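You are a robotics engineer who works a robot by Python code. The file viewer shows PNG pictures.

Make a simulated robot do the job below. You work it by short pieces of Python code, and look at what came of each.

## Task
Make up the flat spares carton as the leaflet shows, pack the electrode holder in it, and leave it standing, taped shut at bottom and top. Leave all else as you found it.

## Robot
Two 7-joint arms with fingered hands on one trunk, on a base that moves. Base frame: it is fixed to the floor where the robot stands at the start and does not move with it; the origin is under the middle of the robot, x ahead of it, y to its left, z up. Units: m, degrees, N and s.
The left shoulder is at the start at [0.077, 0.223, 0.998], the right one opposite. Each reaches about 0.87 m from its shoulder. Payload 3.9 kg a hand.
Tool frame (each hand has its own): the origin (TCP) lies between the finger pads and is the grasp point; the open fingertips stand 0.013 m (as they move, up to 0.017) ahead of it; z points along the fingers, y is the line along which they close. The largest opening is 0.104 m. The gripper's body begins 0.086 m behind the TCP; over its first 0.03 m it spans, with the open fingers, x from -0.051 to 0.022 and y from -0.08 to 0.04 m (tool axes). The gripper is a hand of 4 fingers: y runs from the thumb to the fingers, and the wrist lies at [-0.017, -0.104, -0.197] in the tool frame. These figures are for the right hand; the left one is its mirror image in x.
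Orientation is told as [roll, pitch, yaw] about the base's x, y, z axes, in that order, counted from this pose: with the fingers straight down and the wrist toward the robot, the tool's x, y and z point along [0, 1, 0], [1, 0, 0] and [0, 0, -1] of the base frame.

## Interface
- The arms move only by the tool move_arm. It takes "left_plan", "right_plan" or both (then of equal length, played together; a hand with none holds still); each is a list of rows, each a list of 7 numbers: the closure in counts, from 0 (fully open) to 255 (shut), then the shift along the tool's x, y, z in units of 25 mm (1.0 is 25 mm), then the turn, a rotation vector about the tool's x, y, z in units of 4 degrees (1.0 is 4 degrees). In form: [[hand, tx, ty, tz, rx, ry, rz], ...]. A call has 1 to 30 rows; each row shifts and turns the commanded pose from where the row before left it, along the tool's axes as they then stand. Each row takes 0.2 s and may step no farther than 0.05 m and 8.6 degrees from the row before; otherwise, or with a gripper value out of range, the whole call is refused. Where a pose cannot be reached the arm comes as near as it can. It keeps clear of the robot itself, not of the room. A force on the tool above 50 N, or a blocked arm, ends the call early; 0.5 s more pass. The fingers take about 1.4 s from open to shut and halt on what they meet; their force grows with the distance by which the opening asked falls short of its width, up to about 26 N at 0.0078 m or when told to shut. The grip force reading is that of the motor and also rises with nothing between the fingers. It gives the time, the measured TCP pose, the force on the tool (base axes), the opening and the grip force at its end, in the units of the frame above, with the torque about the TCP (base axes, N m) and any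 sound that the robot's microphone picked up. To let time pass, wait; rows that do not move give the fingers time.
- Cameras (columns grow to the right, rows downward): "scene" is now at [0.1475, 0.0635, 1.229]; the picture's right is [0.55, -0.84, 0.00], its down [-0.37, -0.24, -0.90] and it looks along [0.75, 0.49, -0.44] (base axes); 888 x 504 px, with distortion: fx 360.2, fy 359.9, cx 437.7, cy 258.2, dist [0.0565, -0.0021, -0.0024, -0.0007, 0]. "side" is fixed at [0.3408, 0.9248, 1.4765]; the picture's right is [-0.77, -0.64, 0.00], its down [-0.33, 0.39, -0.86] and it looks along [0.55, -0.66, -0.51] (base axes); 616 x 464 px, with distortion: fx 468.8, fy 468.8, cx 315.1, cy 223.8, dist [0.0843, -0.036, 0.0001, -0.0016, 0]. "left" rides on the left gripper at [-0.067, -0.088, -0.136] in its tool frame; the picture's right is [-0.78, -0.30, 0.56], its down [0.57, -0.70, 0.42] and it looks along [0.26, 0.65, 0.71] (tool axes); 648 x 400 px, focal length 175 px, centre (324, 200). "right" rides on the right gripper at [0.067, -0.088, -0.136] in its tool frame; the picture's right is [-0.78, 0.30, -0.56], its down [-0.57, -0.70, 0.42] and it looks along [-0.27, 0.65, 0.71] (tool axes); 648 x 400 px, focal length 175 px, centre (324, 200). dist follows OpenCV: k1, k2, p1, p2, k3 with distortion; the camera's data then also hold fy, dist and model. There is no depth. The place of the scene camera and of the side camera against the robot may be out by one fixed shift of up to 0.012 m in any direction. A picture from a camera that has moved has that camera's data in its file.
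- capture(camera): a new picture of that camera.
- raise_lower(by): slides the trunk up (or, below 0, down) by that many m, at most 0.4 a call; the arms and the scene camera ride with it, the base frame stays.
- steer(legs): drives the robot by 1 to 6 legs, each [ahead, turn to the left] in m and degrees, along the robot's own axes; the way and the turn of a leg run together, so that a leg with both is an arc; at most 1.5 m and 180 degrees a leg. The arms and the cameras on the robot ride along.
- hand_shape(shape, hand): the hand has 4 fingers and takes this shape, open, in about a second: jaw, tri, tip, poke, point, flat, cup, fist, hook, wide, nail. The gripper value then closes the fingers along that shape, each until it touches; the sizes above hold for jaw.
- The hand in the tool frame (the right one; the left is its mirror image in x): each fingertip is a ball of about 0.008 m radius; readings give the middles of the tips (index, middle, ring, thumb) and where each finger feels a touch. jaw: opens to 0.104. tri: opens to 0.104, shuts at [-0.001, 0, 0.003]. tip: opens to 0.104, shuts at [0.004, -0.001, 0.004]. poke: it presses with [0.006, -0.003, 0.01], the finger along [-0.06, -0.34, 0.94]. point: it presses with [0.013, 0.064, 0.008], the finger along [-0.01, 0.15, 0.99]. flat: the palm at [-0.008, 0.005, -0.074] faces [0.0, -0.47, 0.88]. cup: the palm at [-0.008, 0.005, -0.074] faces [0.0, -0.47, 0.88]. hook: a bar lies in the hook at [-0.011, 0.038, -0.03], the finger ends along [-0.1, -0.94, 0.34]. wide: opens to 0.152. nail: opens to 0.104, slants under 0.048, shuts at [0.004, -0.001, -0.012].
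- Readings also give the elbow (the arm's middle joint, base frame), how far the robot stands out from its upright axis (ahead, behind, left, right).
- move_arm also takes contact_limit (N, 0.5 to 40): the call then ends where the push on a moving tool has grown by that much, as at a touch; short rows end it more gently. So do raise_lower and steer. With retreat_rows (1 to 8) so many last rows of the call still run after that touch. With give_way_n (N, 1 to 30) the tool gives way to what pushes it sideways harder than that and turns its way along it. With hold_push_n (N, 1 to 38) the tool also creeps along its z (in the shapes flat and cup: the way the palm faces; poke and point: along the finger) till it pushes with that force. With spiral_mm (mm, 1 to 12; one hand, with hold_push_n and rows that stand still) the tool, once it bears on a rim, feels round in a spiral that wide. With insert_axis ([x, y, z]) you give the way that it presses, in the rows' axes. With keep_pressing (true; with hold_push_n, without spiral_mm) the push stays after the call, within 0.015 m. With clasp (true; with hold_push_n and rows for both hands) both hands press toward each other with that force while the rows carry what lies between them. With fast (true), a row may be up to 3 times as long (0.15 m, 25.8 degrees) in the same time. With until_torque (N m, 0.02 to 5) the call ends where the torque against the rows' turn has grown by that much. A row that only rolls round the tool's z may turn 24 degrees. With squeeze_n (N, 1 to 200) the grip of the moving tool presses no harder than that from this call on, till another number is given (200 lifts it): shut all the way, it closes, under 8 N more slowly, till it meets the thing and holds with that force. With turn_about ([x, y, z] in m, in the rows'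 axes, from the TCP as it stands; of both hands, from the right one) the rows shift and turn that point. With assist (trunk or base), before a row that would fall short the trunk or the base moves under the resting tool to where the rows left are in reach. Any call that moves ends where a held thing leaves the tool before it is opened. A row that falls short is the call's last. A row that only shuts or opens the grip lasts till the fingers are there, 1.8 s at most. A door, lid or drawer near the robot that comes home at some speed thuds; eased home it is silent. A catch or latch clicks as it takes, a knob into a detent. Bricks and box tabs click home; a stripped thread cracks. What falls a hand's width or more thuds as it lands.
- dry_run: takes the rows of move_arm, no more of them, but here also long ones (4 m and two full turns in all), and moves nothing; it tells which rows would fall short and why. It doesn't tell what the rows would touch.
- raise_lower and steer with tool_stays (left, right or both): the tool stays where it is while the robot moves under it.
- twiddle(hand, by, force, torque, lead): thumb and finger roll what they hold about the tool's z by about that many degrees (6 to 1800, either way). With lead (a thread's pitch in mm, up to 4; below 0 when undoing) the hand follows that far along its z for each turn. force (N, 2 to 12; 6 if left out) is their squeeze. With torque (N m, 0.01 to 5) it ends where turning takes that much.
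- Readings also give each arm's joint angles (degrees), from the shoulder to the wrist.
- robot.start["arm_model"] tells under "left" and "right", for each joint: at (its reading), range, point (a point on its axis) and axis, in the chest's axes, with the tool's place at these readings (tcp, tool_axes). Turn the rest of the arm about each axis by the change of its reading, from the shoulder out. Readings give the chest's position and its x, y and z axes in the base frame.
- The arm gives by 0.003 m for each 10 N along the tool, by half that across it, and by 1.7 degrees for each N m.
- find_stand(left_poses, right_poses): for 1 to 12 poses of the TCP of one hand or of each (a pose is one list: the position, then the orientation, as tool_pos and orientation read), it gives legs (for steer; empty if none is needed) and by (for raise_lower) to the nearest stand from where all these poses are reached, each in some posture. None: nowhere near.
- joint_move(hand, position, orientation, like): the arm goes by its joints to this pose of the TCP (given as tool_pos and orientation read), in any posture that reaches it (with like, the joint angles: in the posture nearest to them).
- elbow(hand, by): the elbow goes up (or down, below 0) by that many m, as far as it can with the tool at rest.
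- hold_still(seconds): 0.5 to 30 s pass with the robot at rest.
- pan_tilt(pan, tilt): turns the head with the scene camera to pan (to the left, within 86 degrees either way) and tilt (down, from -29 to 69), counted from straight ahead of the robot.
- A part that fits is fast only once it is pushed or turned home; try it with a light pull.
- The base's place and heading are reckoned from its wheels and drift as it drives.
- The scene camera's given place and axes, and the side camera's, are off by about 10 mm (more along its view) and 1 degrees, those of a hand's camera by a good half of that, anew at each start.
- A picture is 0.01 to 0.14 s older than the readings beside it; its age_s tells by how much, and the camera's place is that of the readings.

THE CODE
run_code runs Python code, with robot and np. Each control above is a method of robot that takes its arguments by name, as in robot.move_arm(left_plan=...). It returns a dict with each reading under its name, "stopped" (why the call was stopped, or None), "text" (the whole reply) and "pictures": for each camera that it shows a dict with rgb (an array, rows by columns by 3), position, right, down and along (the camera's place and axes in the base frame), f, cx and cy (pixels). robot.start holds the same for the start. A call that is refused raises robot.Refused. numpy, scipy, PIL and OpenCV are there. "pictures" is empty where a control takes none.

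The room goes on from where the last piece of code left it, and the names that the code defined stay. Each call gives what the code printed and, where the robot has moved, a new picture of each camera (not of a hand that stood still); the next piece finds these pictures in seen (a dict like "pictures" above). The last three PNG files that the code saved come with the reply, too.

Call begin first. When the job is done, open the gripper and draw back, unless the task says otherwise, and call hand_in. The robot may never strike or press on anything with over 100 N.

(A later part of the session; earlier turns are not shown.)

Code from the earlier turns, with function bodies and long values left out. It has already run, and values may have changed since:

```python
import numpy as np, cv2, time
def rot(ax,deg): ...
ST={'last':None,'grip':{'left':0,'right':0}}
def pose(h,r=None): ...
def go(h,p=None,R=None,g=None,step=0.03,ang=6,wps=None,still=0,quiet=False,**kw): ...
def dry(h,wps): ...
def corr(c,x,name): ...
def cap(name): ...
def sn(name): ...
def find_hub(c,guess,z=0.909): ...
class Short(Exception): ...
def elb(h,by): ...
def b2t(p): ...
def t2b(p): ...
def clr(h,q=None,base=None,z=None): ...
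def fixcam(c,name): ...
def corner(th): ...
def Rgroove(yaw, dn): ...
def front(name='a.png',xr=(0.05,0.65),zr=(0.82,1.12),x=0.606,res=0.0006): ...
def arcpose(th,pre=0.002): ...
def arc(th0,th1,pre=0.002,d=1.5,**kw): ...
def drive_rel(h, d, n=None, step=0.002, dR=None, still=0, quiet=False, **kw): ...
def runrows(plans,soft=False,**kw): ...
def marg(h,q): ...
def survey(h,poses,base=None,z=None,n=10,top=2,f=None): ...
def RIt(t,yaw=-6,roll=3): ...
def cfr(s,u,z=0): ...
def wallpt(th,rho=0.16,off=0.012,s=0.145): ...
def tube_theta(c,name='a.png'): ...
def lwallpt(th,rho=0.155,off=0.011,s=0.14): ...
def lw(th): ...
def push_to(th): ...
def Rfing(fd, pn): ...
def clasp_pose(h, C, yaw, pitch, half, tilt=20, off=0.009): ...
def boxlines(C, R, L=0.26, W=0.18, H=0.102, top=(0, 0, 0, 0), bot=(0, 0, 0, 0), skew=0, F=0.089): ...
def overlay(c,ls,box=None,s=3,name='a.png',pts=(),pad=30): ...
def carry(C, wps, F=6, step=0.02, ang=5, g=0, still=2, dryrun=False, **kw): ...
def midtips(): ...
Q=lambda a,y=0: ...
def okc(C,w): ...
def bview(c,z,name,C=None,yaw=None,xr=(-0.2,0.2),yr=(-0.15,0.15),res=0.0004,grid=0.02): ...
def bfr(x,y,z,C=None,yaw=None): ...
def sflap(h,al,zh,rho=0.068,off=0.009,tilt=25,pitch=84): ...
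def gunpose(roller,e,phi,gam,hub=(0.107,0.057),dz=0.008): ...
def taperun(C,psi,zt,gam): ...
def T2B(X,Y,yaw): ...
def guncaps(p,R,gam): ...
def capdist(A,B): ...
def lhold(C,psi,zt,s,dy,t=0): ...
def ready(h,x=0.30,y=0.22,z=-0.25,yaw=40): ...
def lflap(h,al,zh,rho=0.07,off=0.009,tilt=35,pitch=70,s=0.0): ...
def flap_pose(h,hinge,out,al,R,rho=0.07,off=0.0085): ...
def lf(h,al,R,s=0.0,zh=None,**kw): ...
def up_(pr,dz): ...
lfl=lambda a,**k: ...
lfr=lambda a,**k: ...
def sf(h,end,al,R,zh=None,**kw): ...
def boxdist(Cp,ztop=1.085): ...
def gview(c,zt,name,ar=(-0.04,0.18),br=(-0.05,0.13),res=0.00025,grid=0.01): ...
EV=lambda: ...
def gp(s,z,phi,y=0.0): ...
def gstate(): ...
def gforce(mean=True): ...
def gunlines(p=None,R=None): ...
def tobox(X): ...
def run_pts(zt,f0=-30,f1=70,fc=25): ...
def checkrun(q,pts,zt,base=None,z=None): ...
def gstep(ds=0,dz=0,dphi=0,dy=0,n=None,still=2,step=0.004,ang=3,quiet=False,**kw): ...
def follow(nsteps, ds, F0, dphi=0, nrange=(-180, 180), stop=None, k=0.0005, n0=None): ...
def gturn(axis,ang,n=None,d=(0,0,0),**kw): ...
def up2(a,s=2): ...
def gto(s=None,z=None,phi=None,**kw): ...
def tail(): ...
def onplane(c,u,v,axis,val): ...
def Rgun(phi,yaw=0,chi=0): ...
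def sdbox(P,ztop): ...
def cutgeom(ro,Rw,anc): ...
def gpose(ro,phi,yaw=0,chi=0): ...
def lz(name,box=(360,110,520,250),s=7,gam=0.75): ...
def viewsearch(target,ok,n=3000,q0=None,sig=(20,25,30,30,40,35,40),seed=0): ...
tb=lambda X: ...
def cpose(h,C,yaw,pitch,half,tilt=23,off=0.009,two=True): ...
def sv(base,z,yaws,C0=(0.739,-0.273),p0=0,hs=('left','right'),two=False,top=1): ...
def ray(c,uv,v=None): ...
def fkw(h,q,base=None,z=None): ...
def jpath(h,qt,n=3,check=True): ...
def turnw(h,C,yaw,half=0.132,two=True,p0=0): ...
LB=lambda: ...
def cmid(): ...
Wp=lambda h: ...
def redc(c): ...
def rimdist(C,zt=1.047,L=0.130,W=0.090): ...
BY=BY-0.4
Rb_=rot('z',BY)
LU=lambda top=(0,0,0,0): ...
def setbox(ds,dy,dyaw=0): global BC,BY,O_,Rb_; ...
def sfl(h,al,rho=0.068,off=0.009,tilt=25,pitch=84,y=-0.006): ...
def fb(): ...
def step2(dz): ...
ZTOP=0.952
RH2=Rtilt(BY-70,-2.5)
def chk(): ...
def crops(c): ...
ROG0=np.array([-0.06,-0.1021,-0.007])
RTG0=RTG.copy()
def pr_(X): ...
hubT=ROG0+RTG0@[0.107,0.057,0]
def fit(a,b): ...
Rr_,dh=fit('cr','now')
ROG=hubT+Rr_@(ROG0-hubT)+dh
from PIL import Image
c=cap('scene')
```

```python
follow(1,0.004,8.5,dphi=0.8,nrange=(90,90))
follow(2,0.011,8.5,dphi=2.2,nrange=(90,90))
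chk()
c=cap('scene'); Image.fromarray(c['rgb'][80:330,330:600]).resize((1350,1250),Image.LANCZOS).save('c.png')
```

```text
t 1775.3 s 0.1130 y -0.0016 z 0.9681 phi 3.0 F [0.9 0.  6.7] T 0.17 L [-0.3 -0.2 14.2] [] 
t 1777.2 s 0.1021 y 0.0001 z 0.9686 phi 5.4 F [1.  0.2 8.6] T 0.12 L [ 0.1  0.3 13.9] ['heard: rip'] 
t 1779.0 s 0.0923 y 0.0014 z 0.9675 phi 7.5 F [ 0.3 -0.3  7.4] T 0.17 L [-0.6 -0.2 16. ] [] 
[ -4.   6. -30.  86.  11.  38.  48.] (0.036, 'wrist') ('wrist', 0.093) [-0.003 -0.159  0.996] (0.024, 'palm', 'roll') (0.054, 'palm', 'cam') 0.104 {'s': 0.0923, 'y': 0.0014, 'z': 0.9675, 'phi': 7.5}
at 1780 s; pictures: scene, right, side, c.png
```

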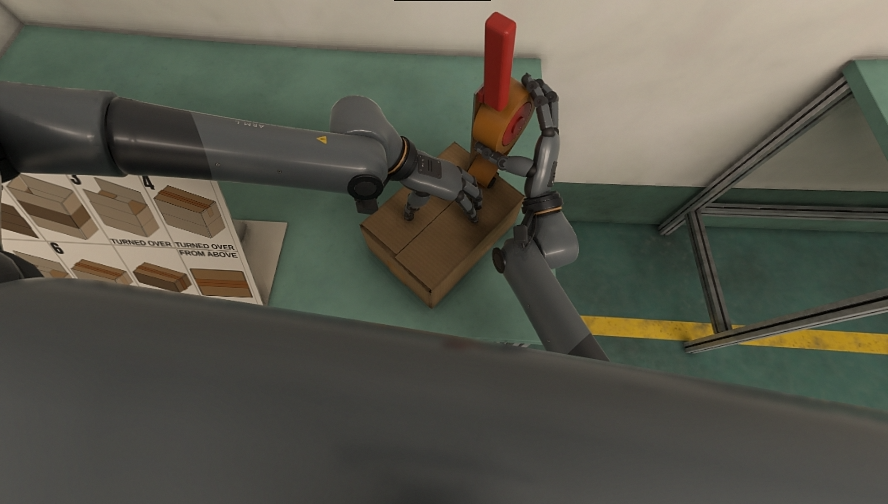

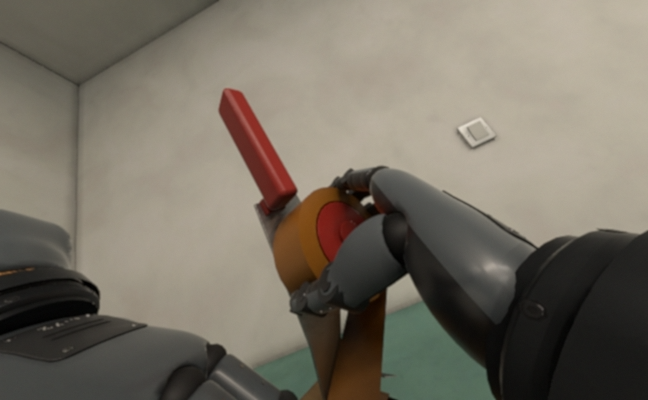

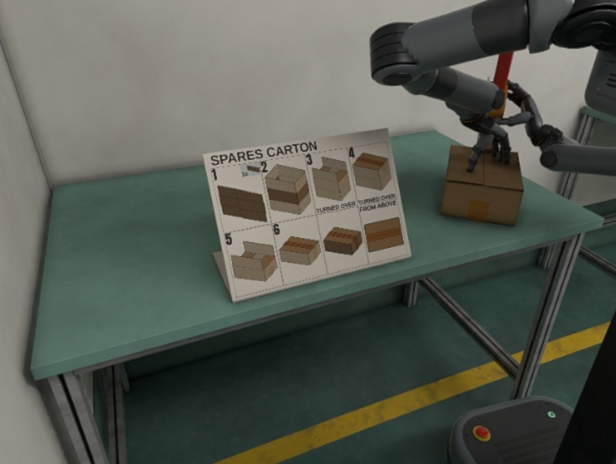

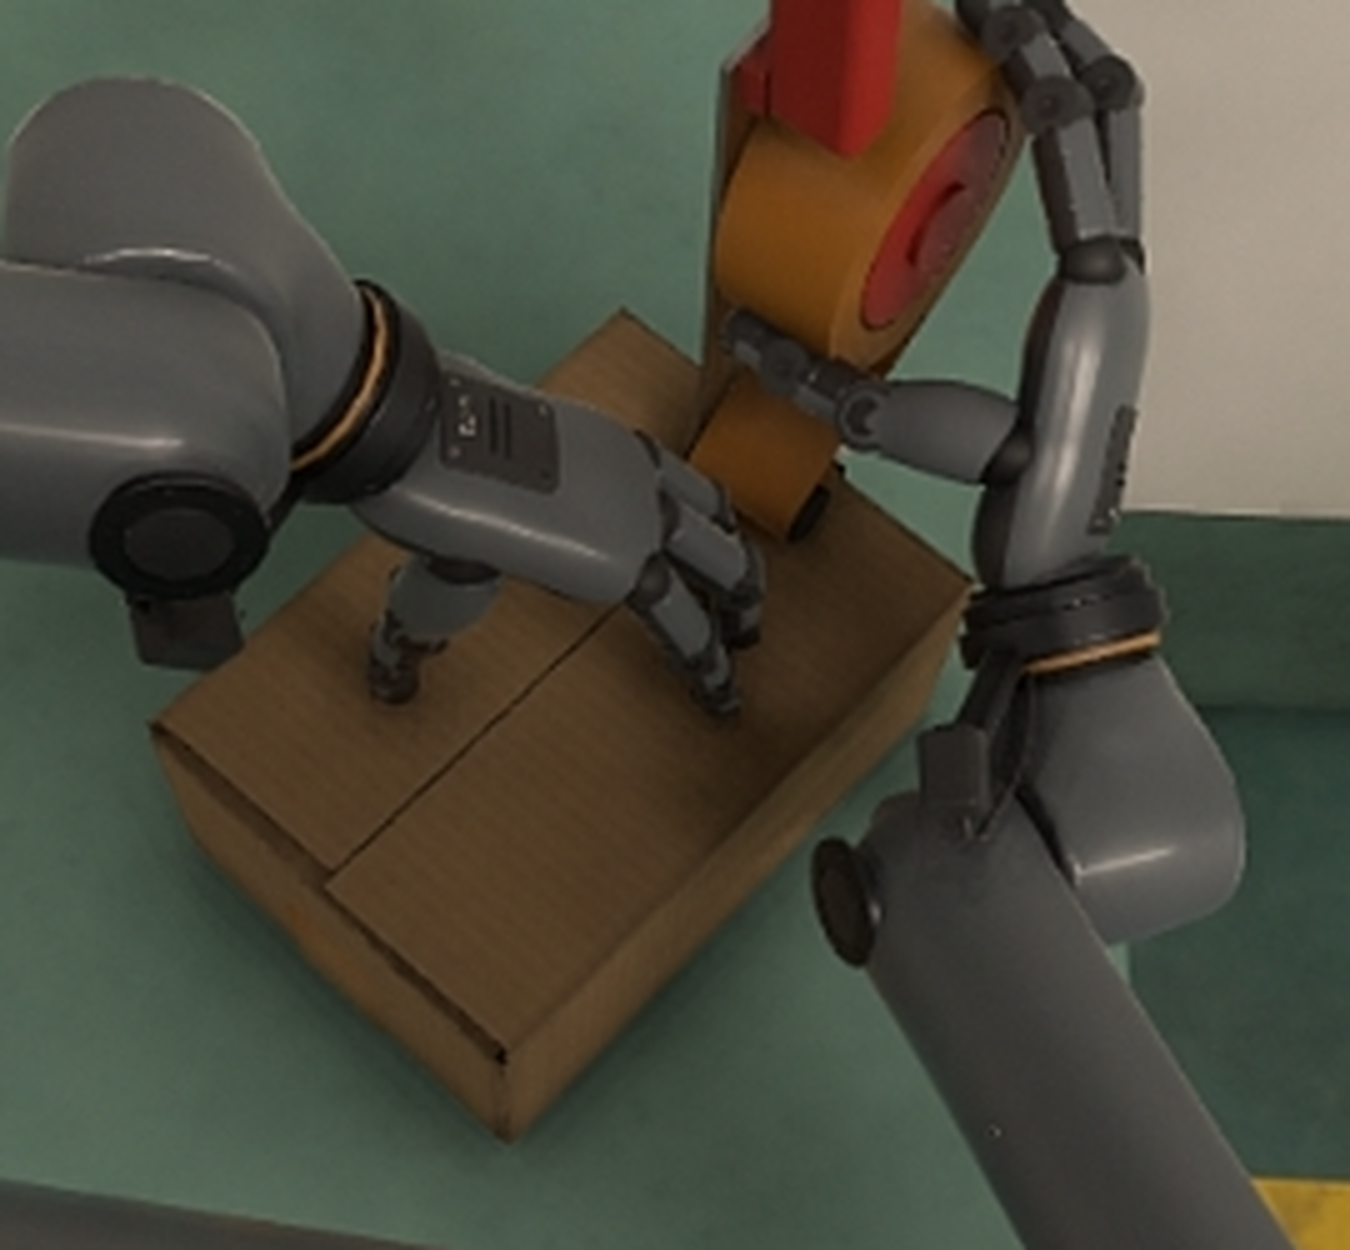

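```python
pl,Rl=pose('left'); print(pl,tobox(pl))
go('left',pl+[0,0,0.012],Rl,step=0.003,still=2)
print(gforce())
go('left',pl+rot('z',BY)@np.array([-0.03,0.02,0.05]),Rl,step=0.01,still=2)
print(gforce()); chk()
c=cap('scene'); Image.fromarray(c['rgb'][80:330,330:600]).resize((1350,1250),Image.LANCZOS).save('c.png')
c=cap('side'); Image.fromarray(c['rgb'][100:250,420:570]).resize((1050,1050),Image.LANCZOS).save('b.png')
```

```text
[ 0.7179 -0.2646  0.965 ] [-0.019 -0.002  0.965]
L p[ 0.7181 -0.2632  0.9698] z[-0.02 -0.04 -1.  ] y[-0.4  -0.92  0.04] F[-0.3  1.  -0.2] T[-0.02  0.    0.01] gap 0.1012 gf 0.1 q[ 48  63 -81 120  66 -31 -11]
  t 1783.7 stopped: None ['left_mean force: [-0.16, -0.22, 0.2]', 'right_mean force: [-0.6, -0.55, 3.45]', 'right_touch: [[0.0127, 0.0571, -0.0187], [-0.0112, 0.0601, -0.0011], [-0.0328, 0.0583, -0.0186], [0.0011, -0.0416, -0.0282]]', "left joints allow a turn about the tool's z of: [190.0, -150.0]"]
[ 0.3 -0.8  7.7]
L p[ 0.727  -0.2297  1.0133] z[-0.01 -0.03 -1.  ] y[-0.4  -0.92  0.03] F[ 0.8 -0.3  0.9] T[ 0.    0.01 -0.01] gap 0.1012 gf 0.1 q[ 50  73 -78 129  74 -32 -14]
  t 1786.5 stopped: None ['left_mean force: [0.1, -0.09, -0.04]', 'right_mean force: [-0.52, -0.67, 3.64]', 'right_touch: [[0.0125, 0.0561, -0.0195], [-0.011, 0.0614, -0.0011], [-0.0325, 0.0582, -0.0184], [-0.0008, -0.0454, 0.0021]]', "left joints allow a turn about the tool's z of: [190.0, -120.0]"]
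[ 0.4 -0.7  7.9]
[ -4.   6. -30.  86.  11.  38.  48.] (0.036, 'wrist') ('wrist', 0.094) [-0.003 -0.159  0.997] (0.054, 'palm', 'handle') (0.08, 'palm', 'cam') 0.1023 {'s': 0.0929, 'y': 0.0005, 'z': 0.9688, 'phi': 7.3}
at 1787 s; pictures: scene, left, side, c.png, b.png
```

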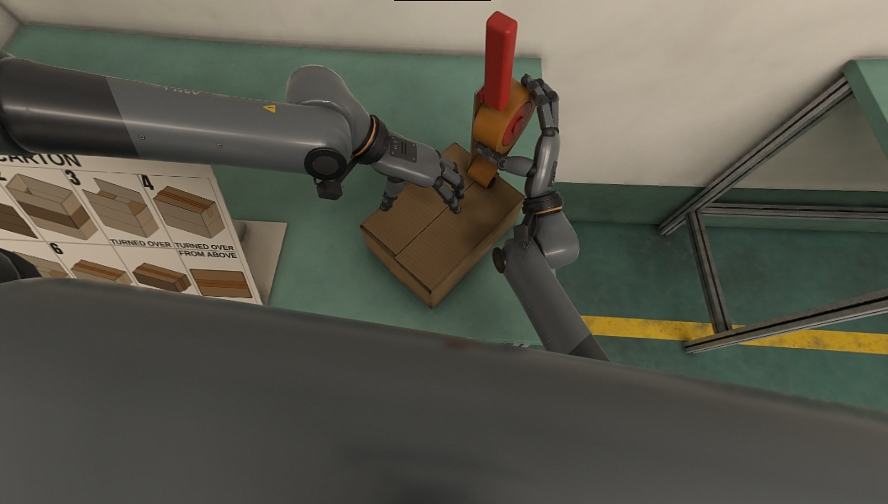

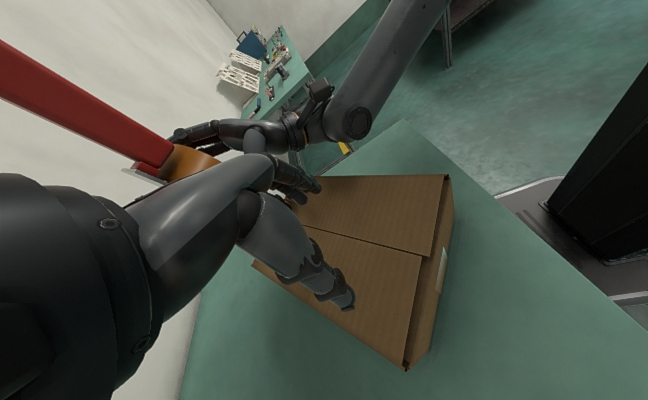

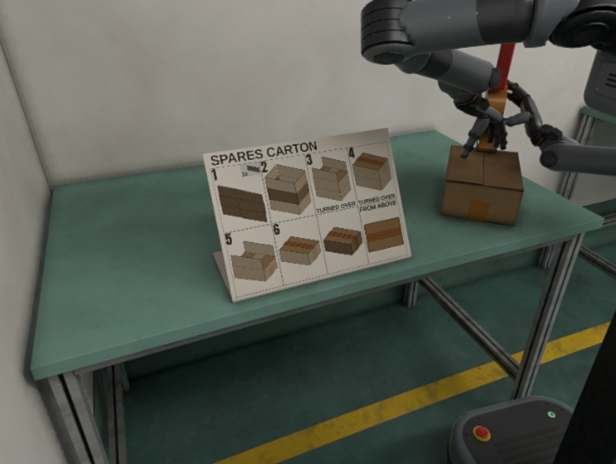

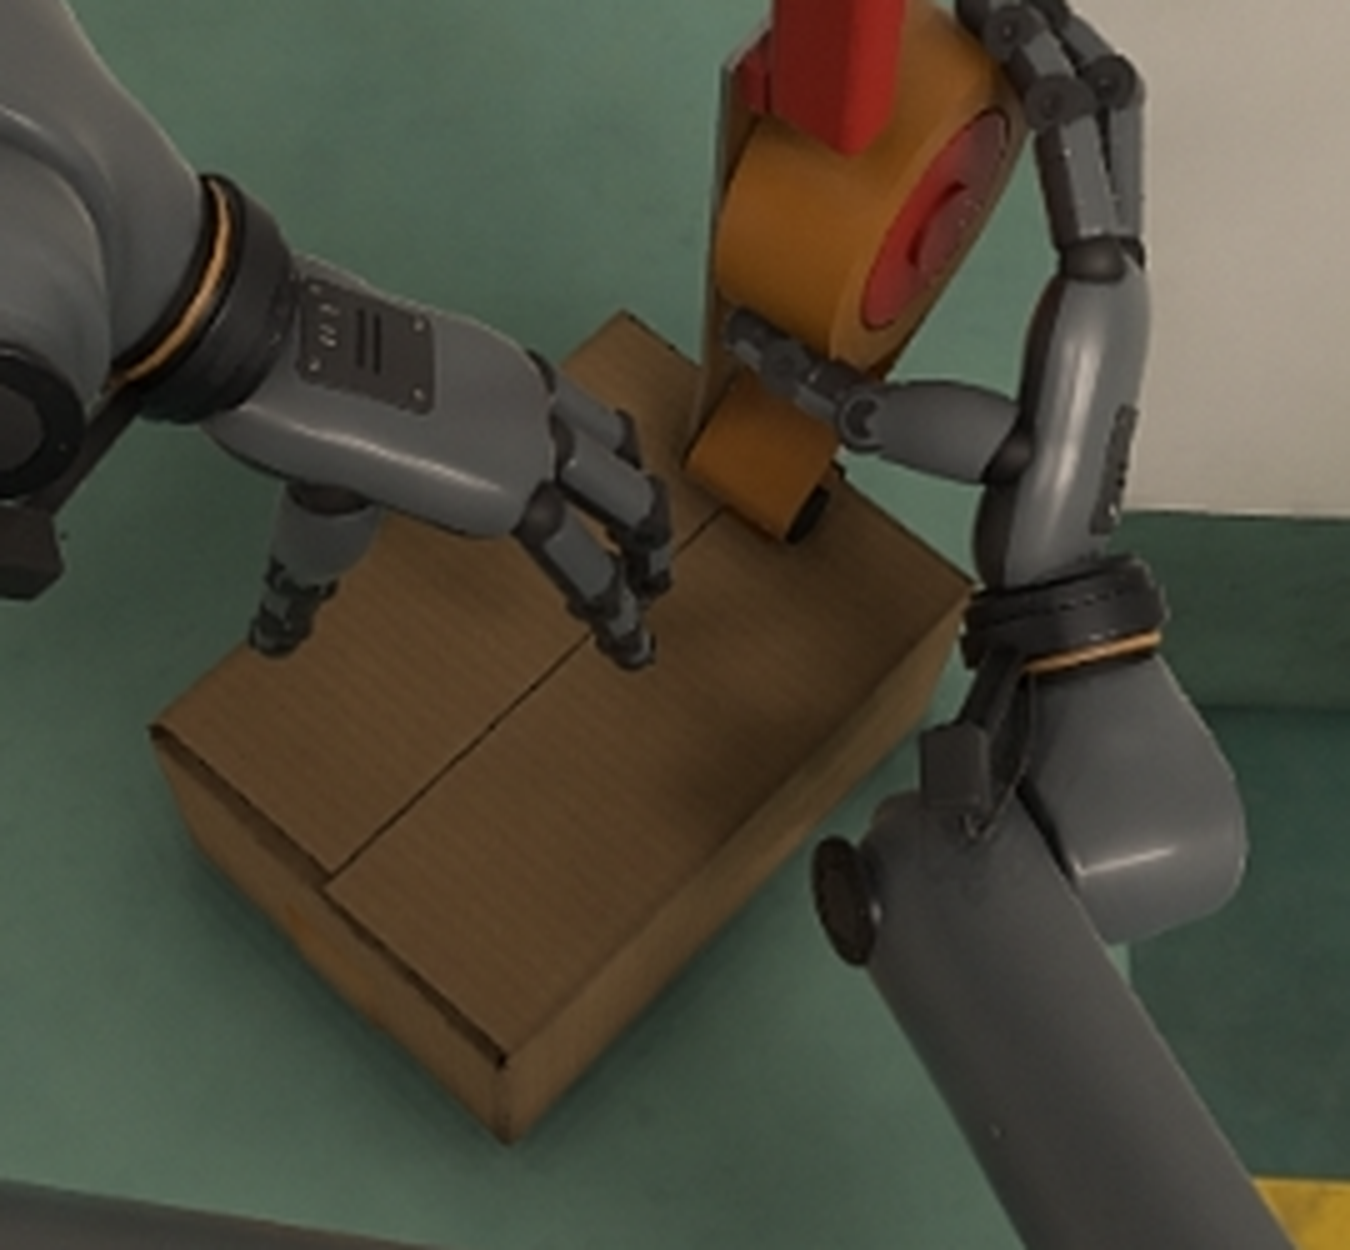

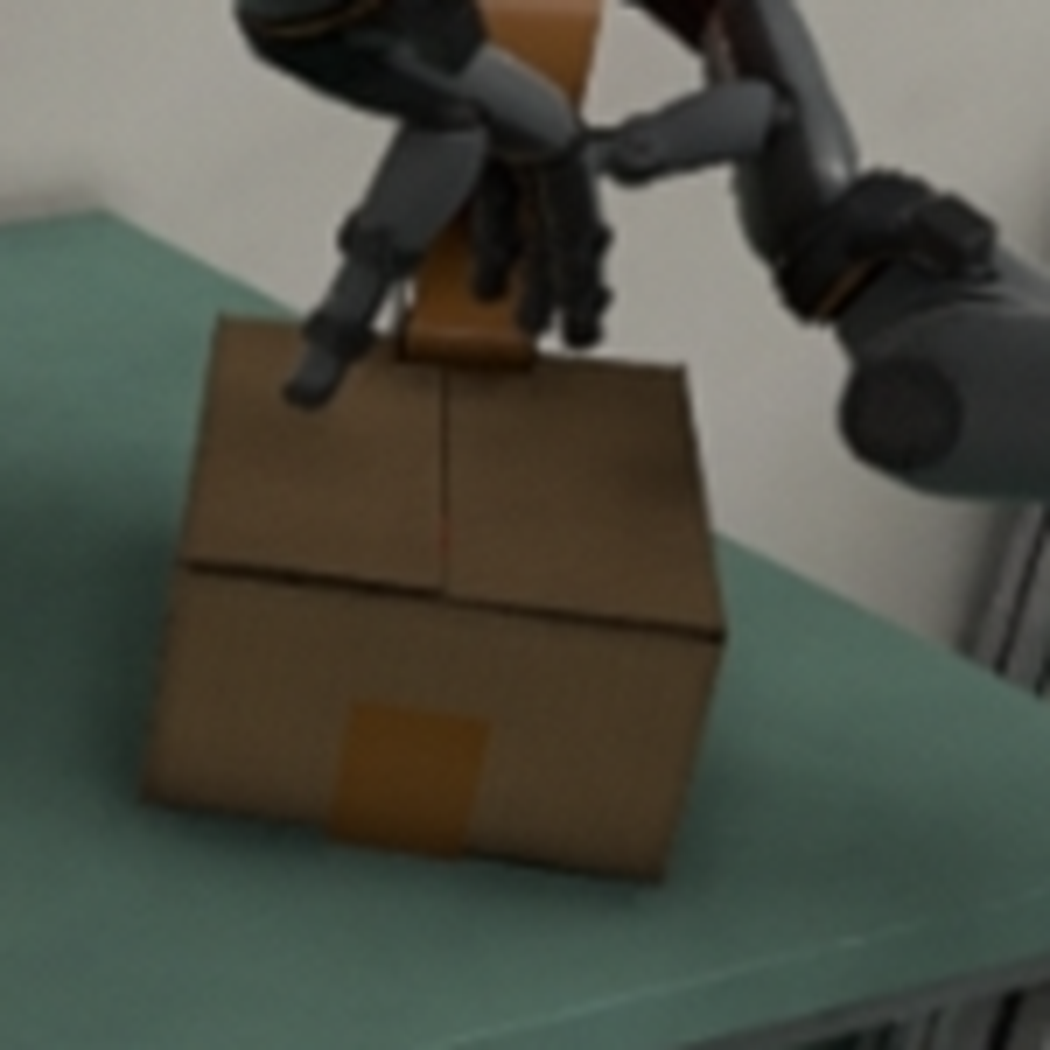

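```python
pl,Rl=pose('left')
print(dry('left',bfr(0.0,0.19,1.04),RH2))
go('left',bfr(-0.03,0.12,1.03),Rl,step=0.02)
go('left',bfr(0.0,0.19,1.04),RH2,step=0.02,ang=4,still=2)
print(gforce()); chk()
c=cap('left'); Image.fromarray(c['rgb']).resize((1296,800),Image.LANCZOS).save('b.png')
```

```text
Traceback (most recent call last):
  File "code271", line 3, in <module>
    print(dry('left',bfr(0.0,0.19,1.04),RH2))
          ~~~^^^^^^^^^^^^^^^^^^^^^^^^^^^^^^^
TypeError: dry() takes 2 positional arguments but 3 were given
at 1787 s; pictures: none, as the robot has not moved
```

```python
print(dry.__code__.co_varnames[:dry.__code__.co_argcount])
pl,Rl=pose('left')
dry('left',[(bfr(-0.03,0.12,1.03),Rl),(bfr(0.0,0.19,1.04),RH2)])
```

```text
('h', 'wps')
at 1787 s; pictures: scene, side
```

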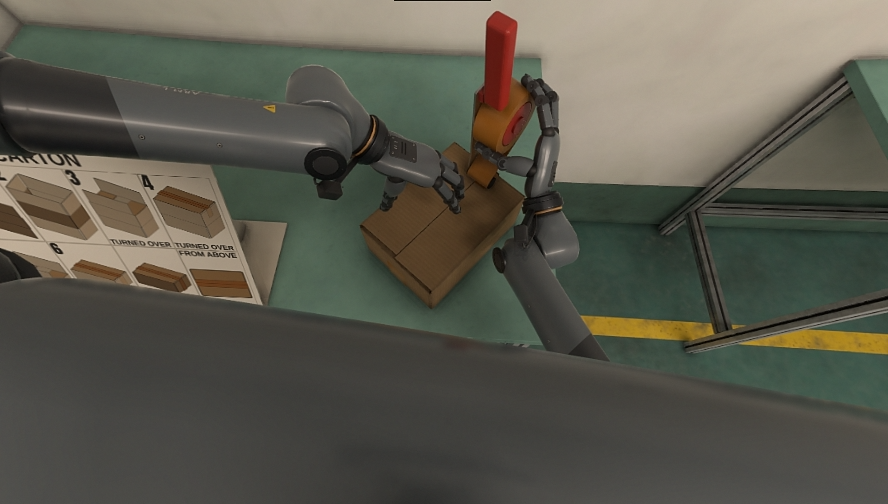

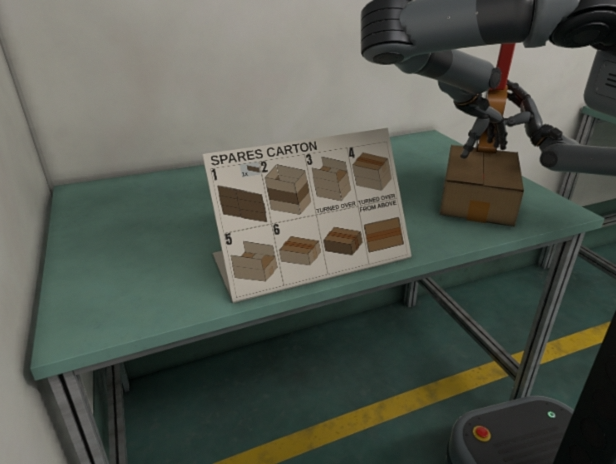

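```python
r=dry('left',[(bfr(-0.03,0.12,1.03),Rl),(bfr(0.0,0.19,1.04),RH2)]); print(r if isinstance(r,str) else (r['text'] if r else r))
```

```text
every row is in reach
left fingertips at the last pose, as now bent (base frame): [[0.851, -0.242, 1.041], [0.866, -0.259, 1.04], [0.881, -0.277, 1.044], [0.948, -0.172, 1.038]]
at 1787 s; pictures: scene, side
```

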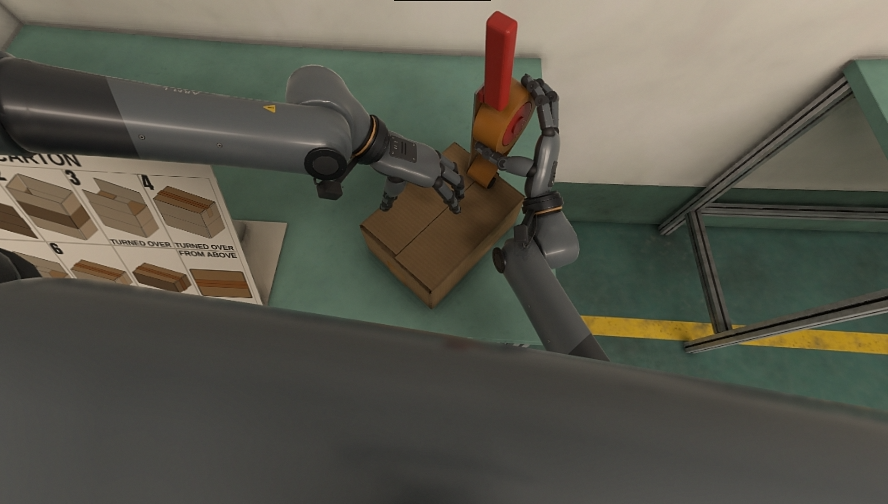

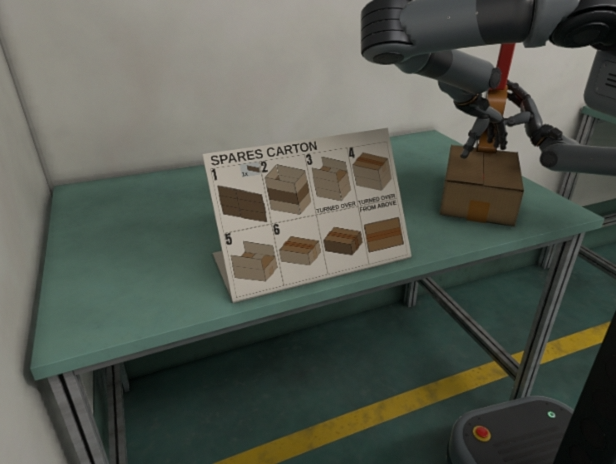

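```python
go('left',bfr(-0.03,0.12,1.03),Rl,step=0.02)
go('left',bfr(0.0,0.19,1.04),RH2,step=0.02,ang=4,still=2)
print(gforce()); chk()
c=cap('left'); Image.fromarray(c['rgb']).resize((1296,800),Image.LANCZOS).save('b.png')
```

```text
L p[ 0.827  -0.2086  1.0327] z[-0.01 -0.03 -1.  ] y[-0.4  -0.92  0.04] F[-0.6  1.  -0.3] T[-0.01  0.03 -0.01] gap 0.1012 gf 0.0 q[ 52  76 -71 116 104 -39 -42]
  t 1788.2 stopped: None ['right_touch: [[0.0122, 0.057, -0.019], [-0.0103, 0.0611, -0.0006], [-0.0332, 0.0585, -0.019], [0.001, -0.0424, -0.0278]]', "left joints allow a turn about the tool's z of: [160.0, -10.0]"]
L p[ 0.9041 -0.2115  1.0387] z[-0.02 -0.03 -1.  ] y[-0.75 -0.66  0.04] F[ 0.3 -0.7  0.6] T[0.   0.   0.02] gap 0.1012 gf 0.0 q[ 58  62 -65  84 121 -69 -81]
  t 1790.5 stopped: None ['left_mean force: [-0.14, 0.2, 0.11]', 'right_mean force: [-0.65, -0.21, 3.98]', 'right_touch: [[0.0121, 0.0567, -0.0194], [-0.0098, 0.0606, -0.0013], [-0.0329, 0.0576, -0.0184], [0.0008, -0.0413, -0.0277]]', "left joints allow a turn about the tool's z of: [120.0, -50.0]"]
[-0.  -0.7  8.2]
[ -4.   6. -31.  86.  11.  38.  48.] (0.036, 'wrist') ('wrist', 0.093) [-0.003 -0.159  0.997] (0.092, 'palm', 'roll') (0.211, 'palm', 'palm') 0.102 {'s': 0.0929, 'y': 0.0008, 'z': 0.9688, 'phi': 7.4}
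at 1791 s; pictures: scene, left, side, b.png
```

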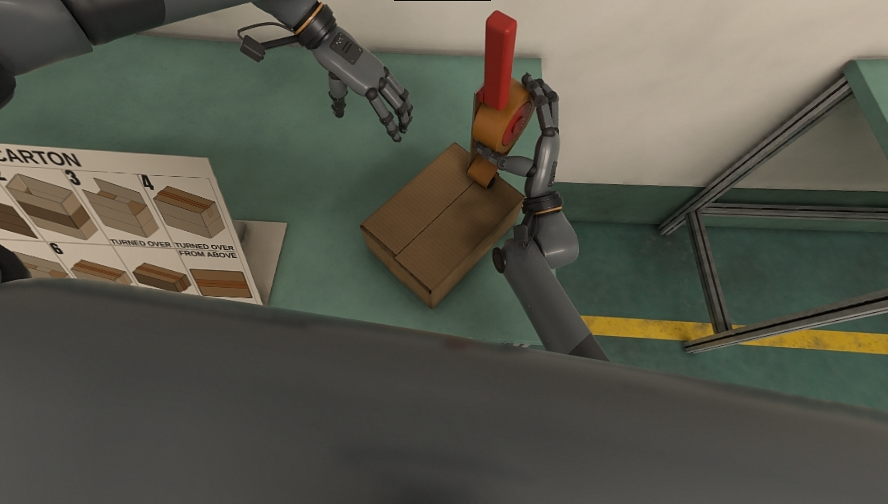

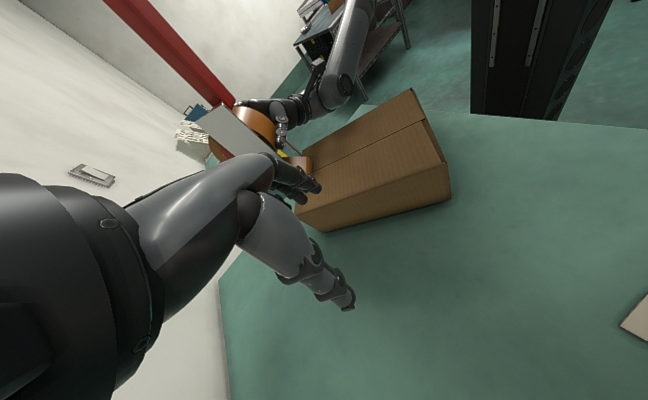

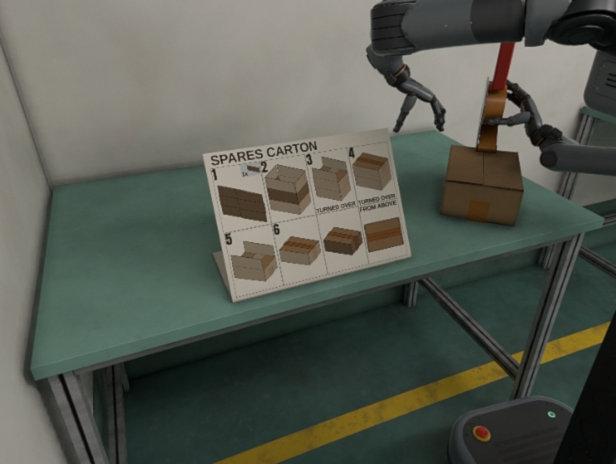

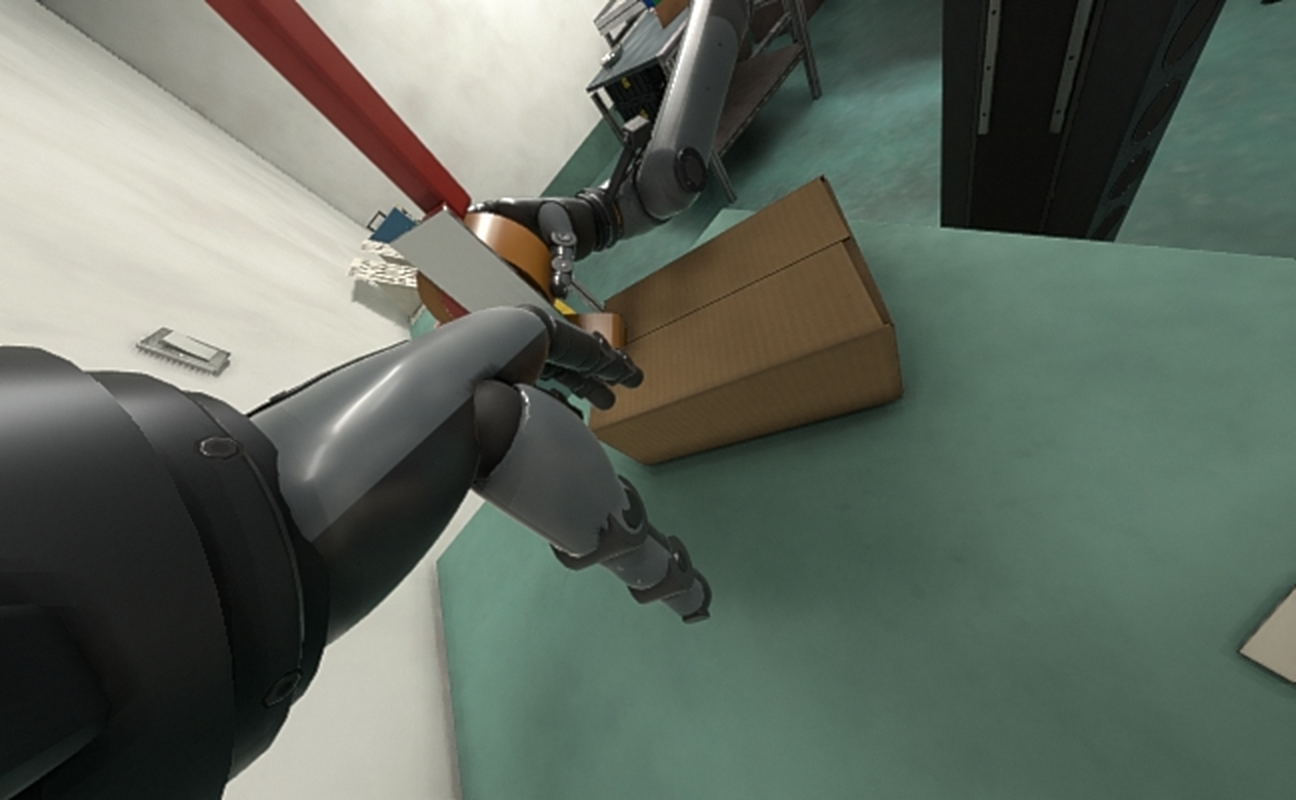

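```python
follow(7,0.012,8.5,dphi=2.2,nrange=(90,90))
chk()
c=cap('scene'); Image.fromarray(c['rgb'][80:330,330:600]).resize((1350,1250),Image.LANCZOS).save('c.png')
lz('b.png',box=(260,70,470,250),s=6)
```

```text
t 1792.2 s 0.0816 y 0.0010 z 0.9682 phi 9.5 F [0.7 0.1 8.1] T 0.14 L [-0.3 -0.2  0.2] ['heard: rip'] 
t 1793.9 s 0.0693 y 0.0003 z 0.9661 phi 12.0 F [ 0.9 -0.3 10.1] T 0.06 L [ 0.1 -0.2  0.2] [] 
t 1795.6 s 0.0569 y -0.0003 z 0.9681 phi 14.4 F [0.8 0.1 9.4] T 0.03 L [ 0.1 -0.1  0.1] ['heard: rip'] 
t 1797.3 s 0.0457 y 0.0007 z 0.9684 phi 16.5 F [ 0.4 -0.2  7.5] T -0.03 L [-0.2 -0.1 -0.2] [] 
t 1799.0 s 0.0336 y -0.0010 z 0.9678 phi 18.8 F [0.7 0.3 7.7] T -0.06 L [-0.1  0.   0. ] ['heard: rip'] 
t 1800.7 s 0.0209 y -0.0003 z 0.9676 phi 20.9 F [ 0.3 -0.4  8. ] T -0.06 L [-0.   0.2 -0.2] [] 
t 1802.4 s 0.0090 y 0.0006 z 0.9679 phi 23.5 F [1.1 0.1 9.3] T -0.14 L [-0.1 -0.1 -0. ] ['heard: rip'] 
[ -9.  12. -45.  92.  14.  49.  26.] (0.032, 'hand') ('wrist', 0.08) [-0.093 -0.172  0.988] (0.059, 'palm', 'roll') (0.18, 'palm', 'palm') 0.1024 {'s': 0.009, 'y': 0.0006, 'z': 0.9679, 'phi': 23.5}
at 1802 s; pictures: scene, right, side, c.png, b.png
```

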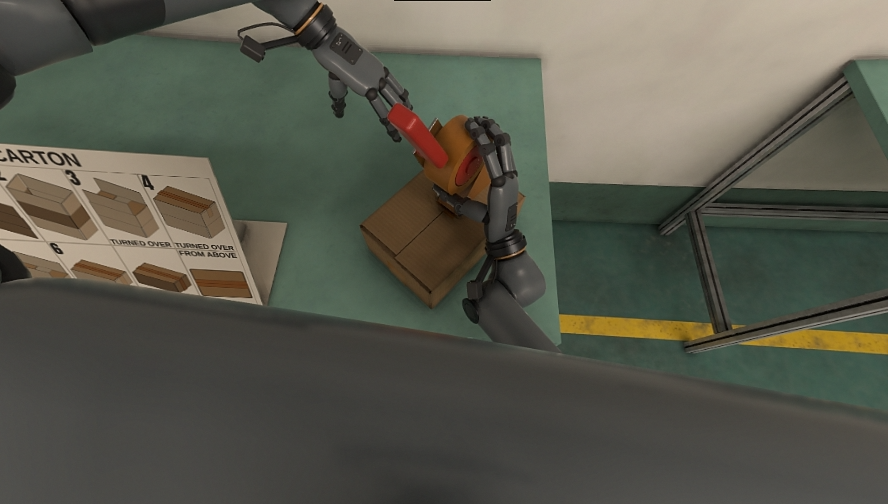

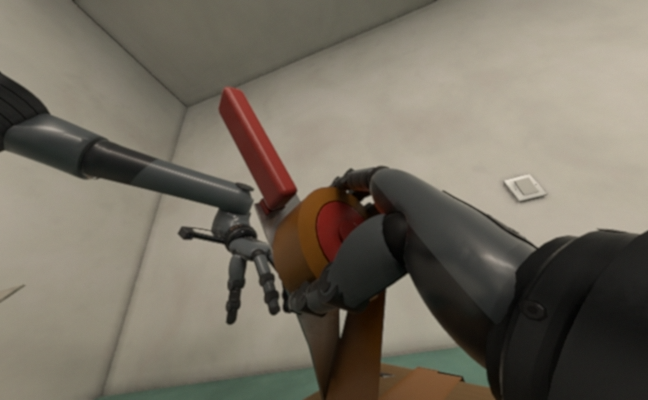

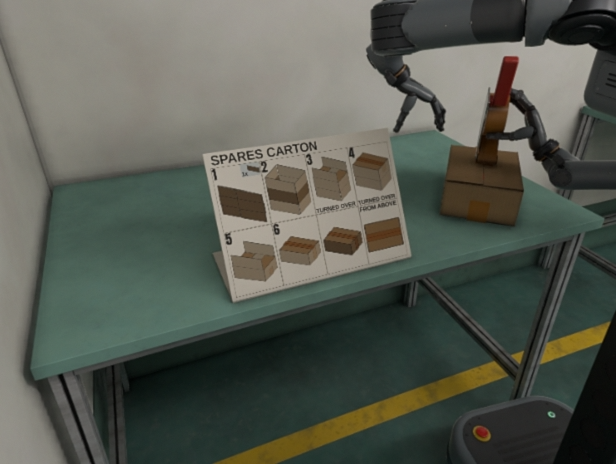

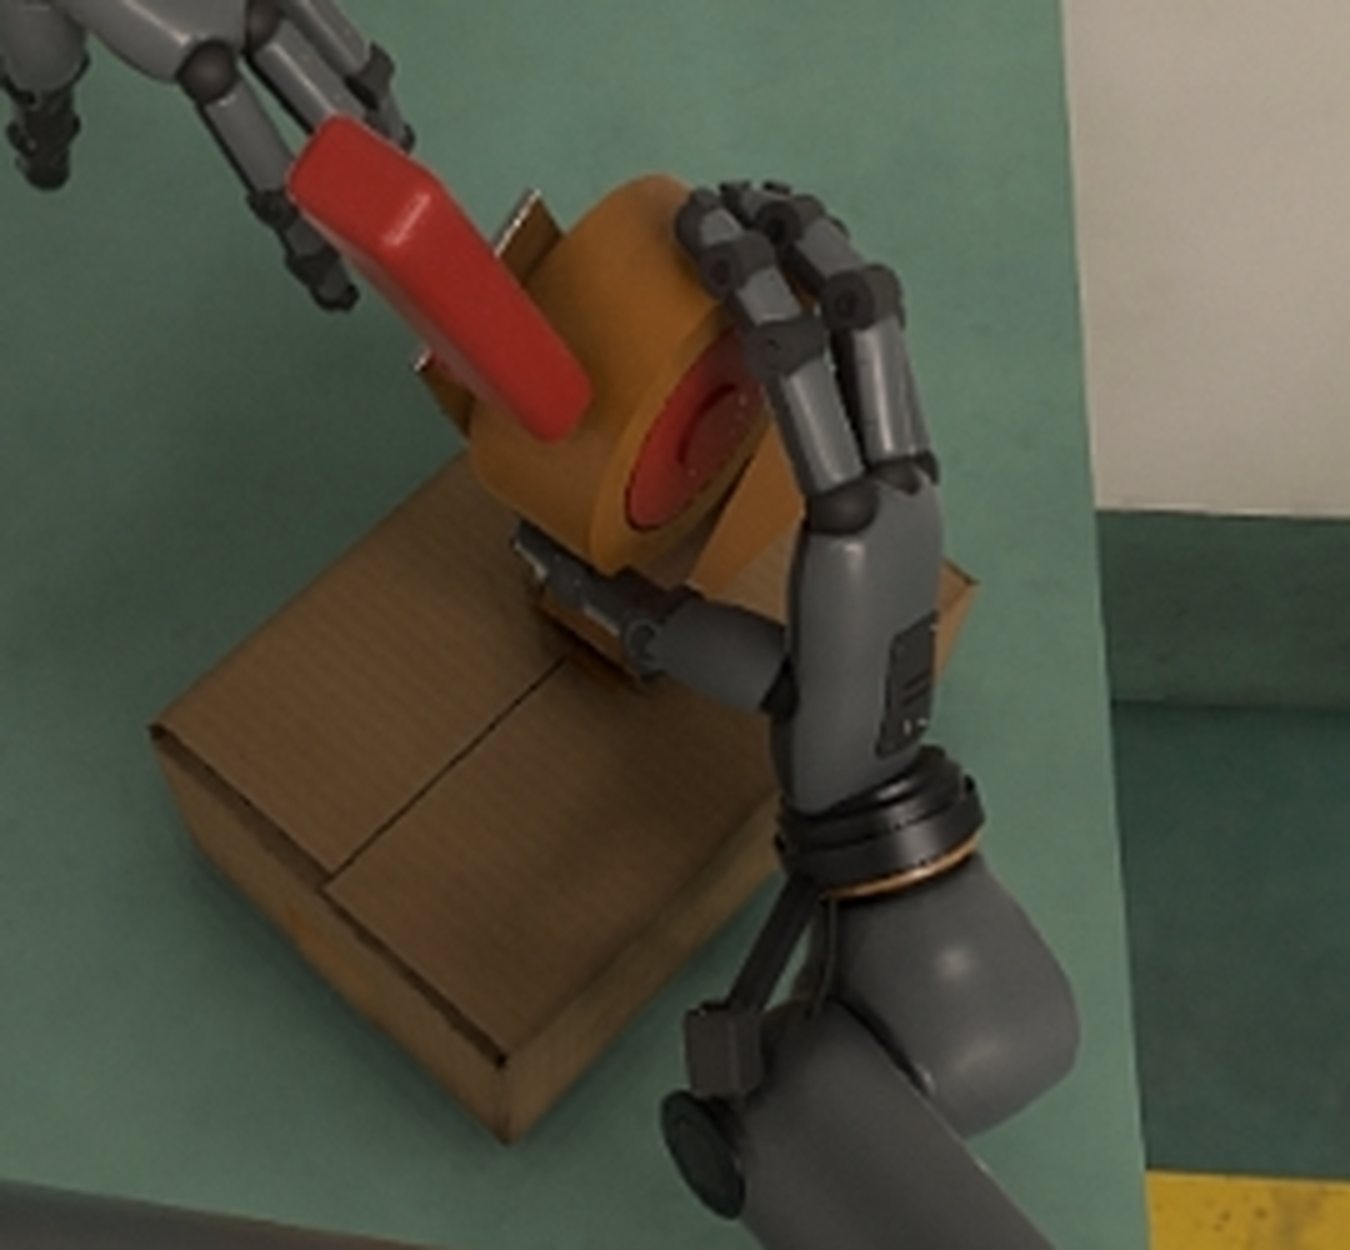

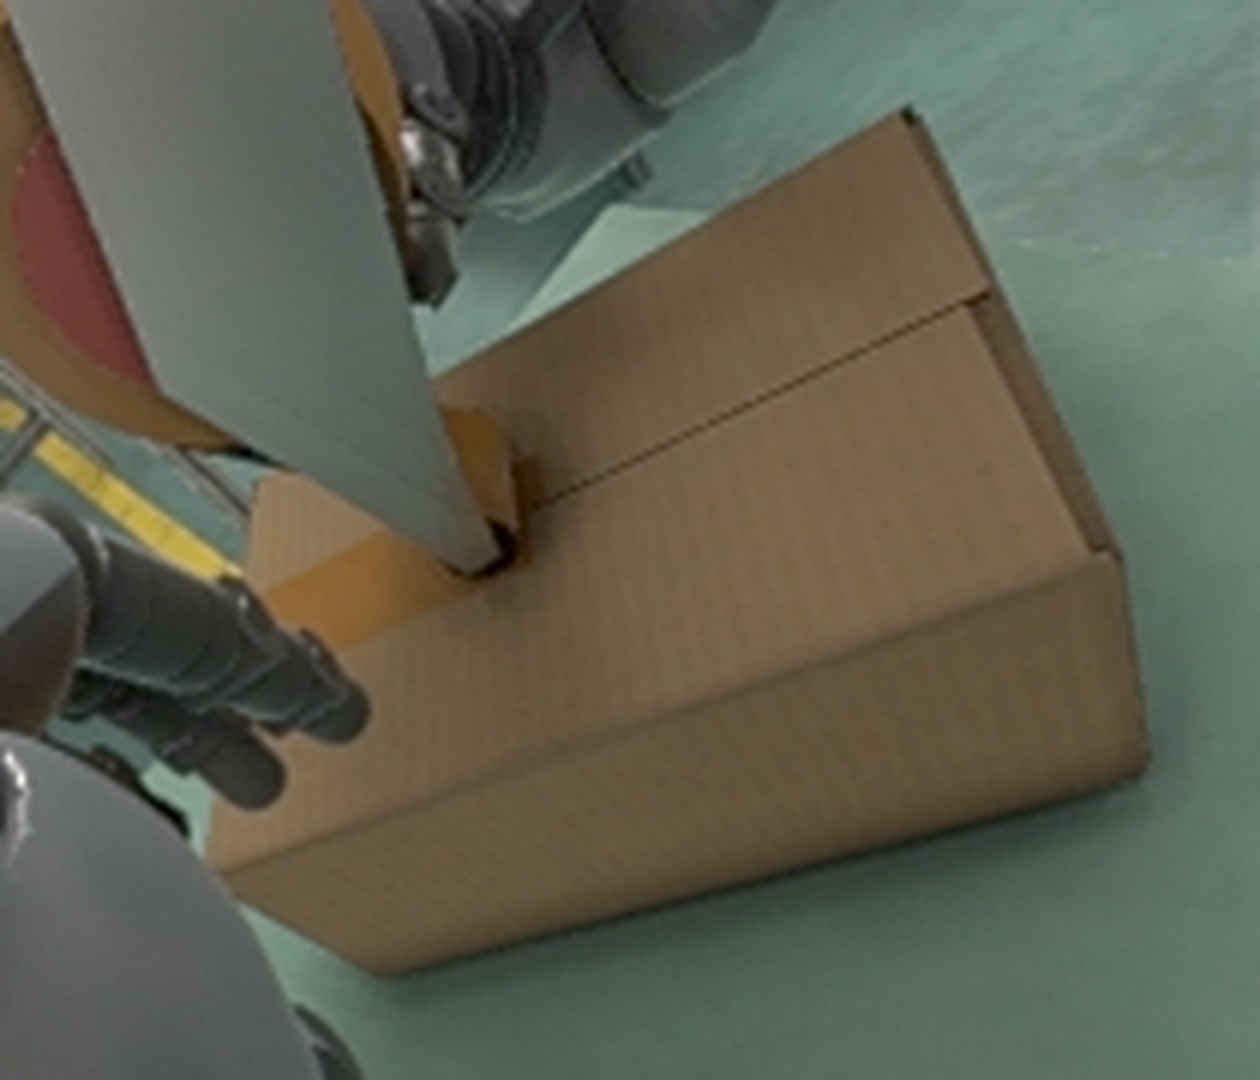

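```python
follow(5,0.012,8.5,dphi=1.9,nrange=(90,90))
chk()
follow(4,0.012,8.5,dphi=1.8,nrange=(90,90))
chk()
c=cap('scene'); Image.fromarray(c['rgb'][80:330,330:600]).resize((1350,1250),Image.LANCZOS).save('c.png')
lz('b.png',box=(260,70,470,250),s=6)
```

```text
t 1804.1 s -0.0022 y 0.0006 z 0.9665 phi 25.7 F [ 0.9 -0.9 10. ] T -0.20 L [-0.3  0.3 -0.2] [] 
t 1805.8 s -0.0144 y -0.0004 z 0.9677 phi 27.3 F [0.5 0.2 5.9] T -0.15 L [ 0.1 -0.2 -0.1] ['heard: rip'] 
t 1807.5 s -0.0255 y -0.0012 z 0.9671 phi 29.2 F [ 0.6 -0.2  7.3] T -0.17 L [ 0.1  0.2 -0.1] [] 
t 1809.2 s -0.0375 y 0.0002 z 0.9668 phi 30.9 F [0.8 0.1 7.8] T -0.19 L [-0.2  0.1  0.2] ['heard: rip'] 
t 1810.9 s -0.0502 y 0.0004 z 0.9675 phi 33.1 F [1.  0.  9.2] T -0.34 L [ 0.1  0.1 -0.3] ['heard: rip'] 
[-14.  12. -51.  92.   6.  54.  17.] (0.028, 'hand') ('wrist', 0.072) [-0.156 -0.178  0.977] (0.084, 'palm', 'roll') (0.189, 'palm', 'palm') 0.102 {'s': -0.0502, 'y': 0.0004, 'z': 0.9675, 'phi': 33.1}
t 1812.6 s -0.0611 y -0.0004 z 0.9657 phi 34.6 F [ 0.4 -0.1  7.3] T -0.29 L [-0.2 -0.2  0.3] [] 
t 1814.3 s -0.0733 y 0.0001 z 0.9655 phi 36.7 F [ 0.7 -0.   8.3] T -0.36 L [-0.1  0.1  0.2] ['heard: rip'] 
t 1816.0 s -0.0848 y 0.0007 z 0.9664 phi 38.7 F [0.6 0.1 7.6] T -0.39 L [-0.4 -0.   0. ] [] 
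t 1817.7 s -0.0969 y -0.0003 z 0.9668 phi 40.7 F [ 0.9 -0.1  8.3] T -0.46 L [ 0.1 -0.1  0. ] ['heard: rip'] 
[-16.  11. -56.  91.   1.  58.   9.] (0.023, 'hand') ('wrist', 0.068) [-0.204 -0.183  0.969] (0.122, 'upper', 'handle') (0.213, 'palm', 'palm') 0.1032 {'s': -0.0969, 'y': -0.0003, 'z': 0.9668, 'phi': 40.7}
at 1818 s; pictures: scene, right, side, c.png, b.png
```

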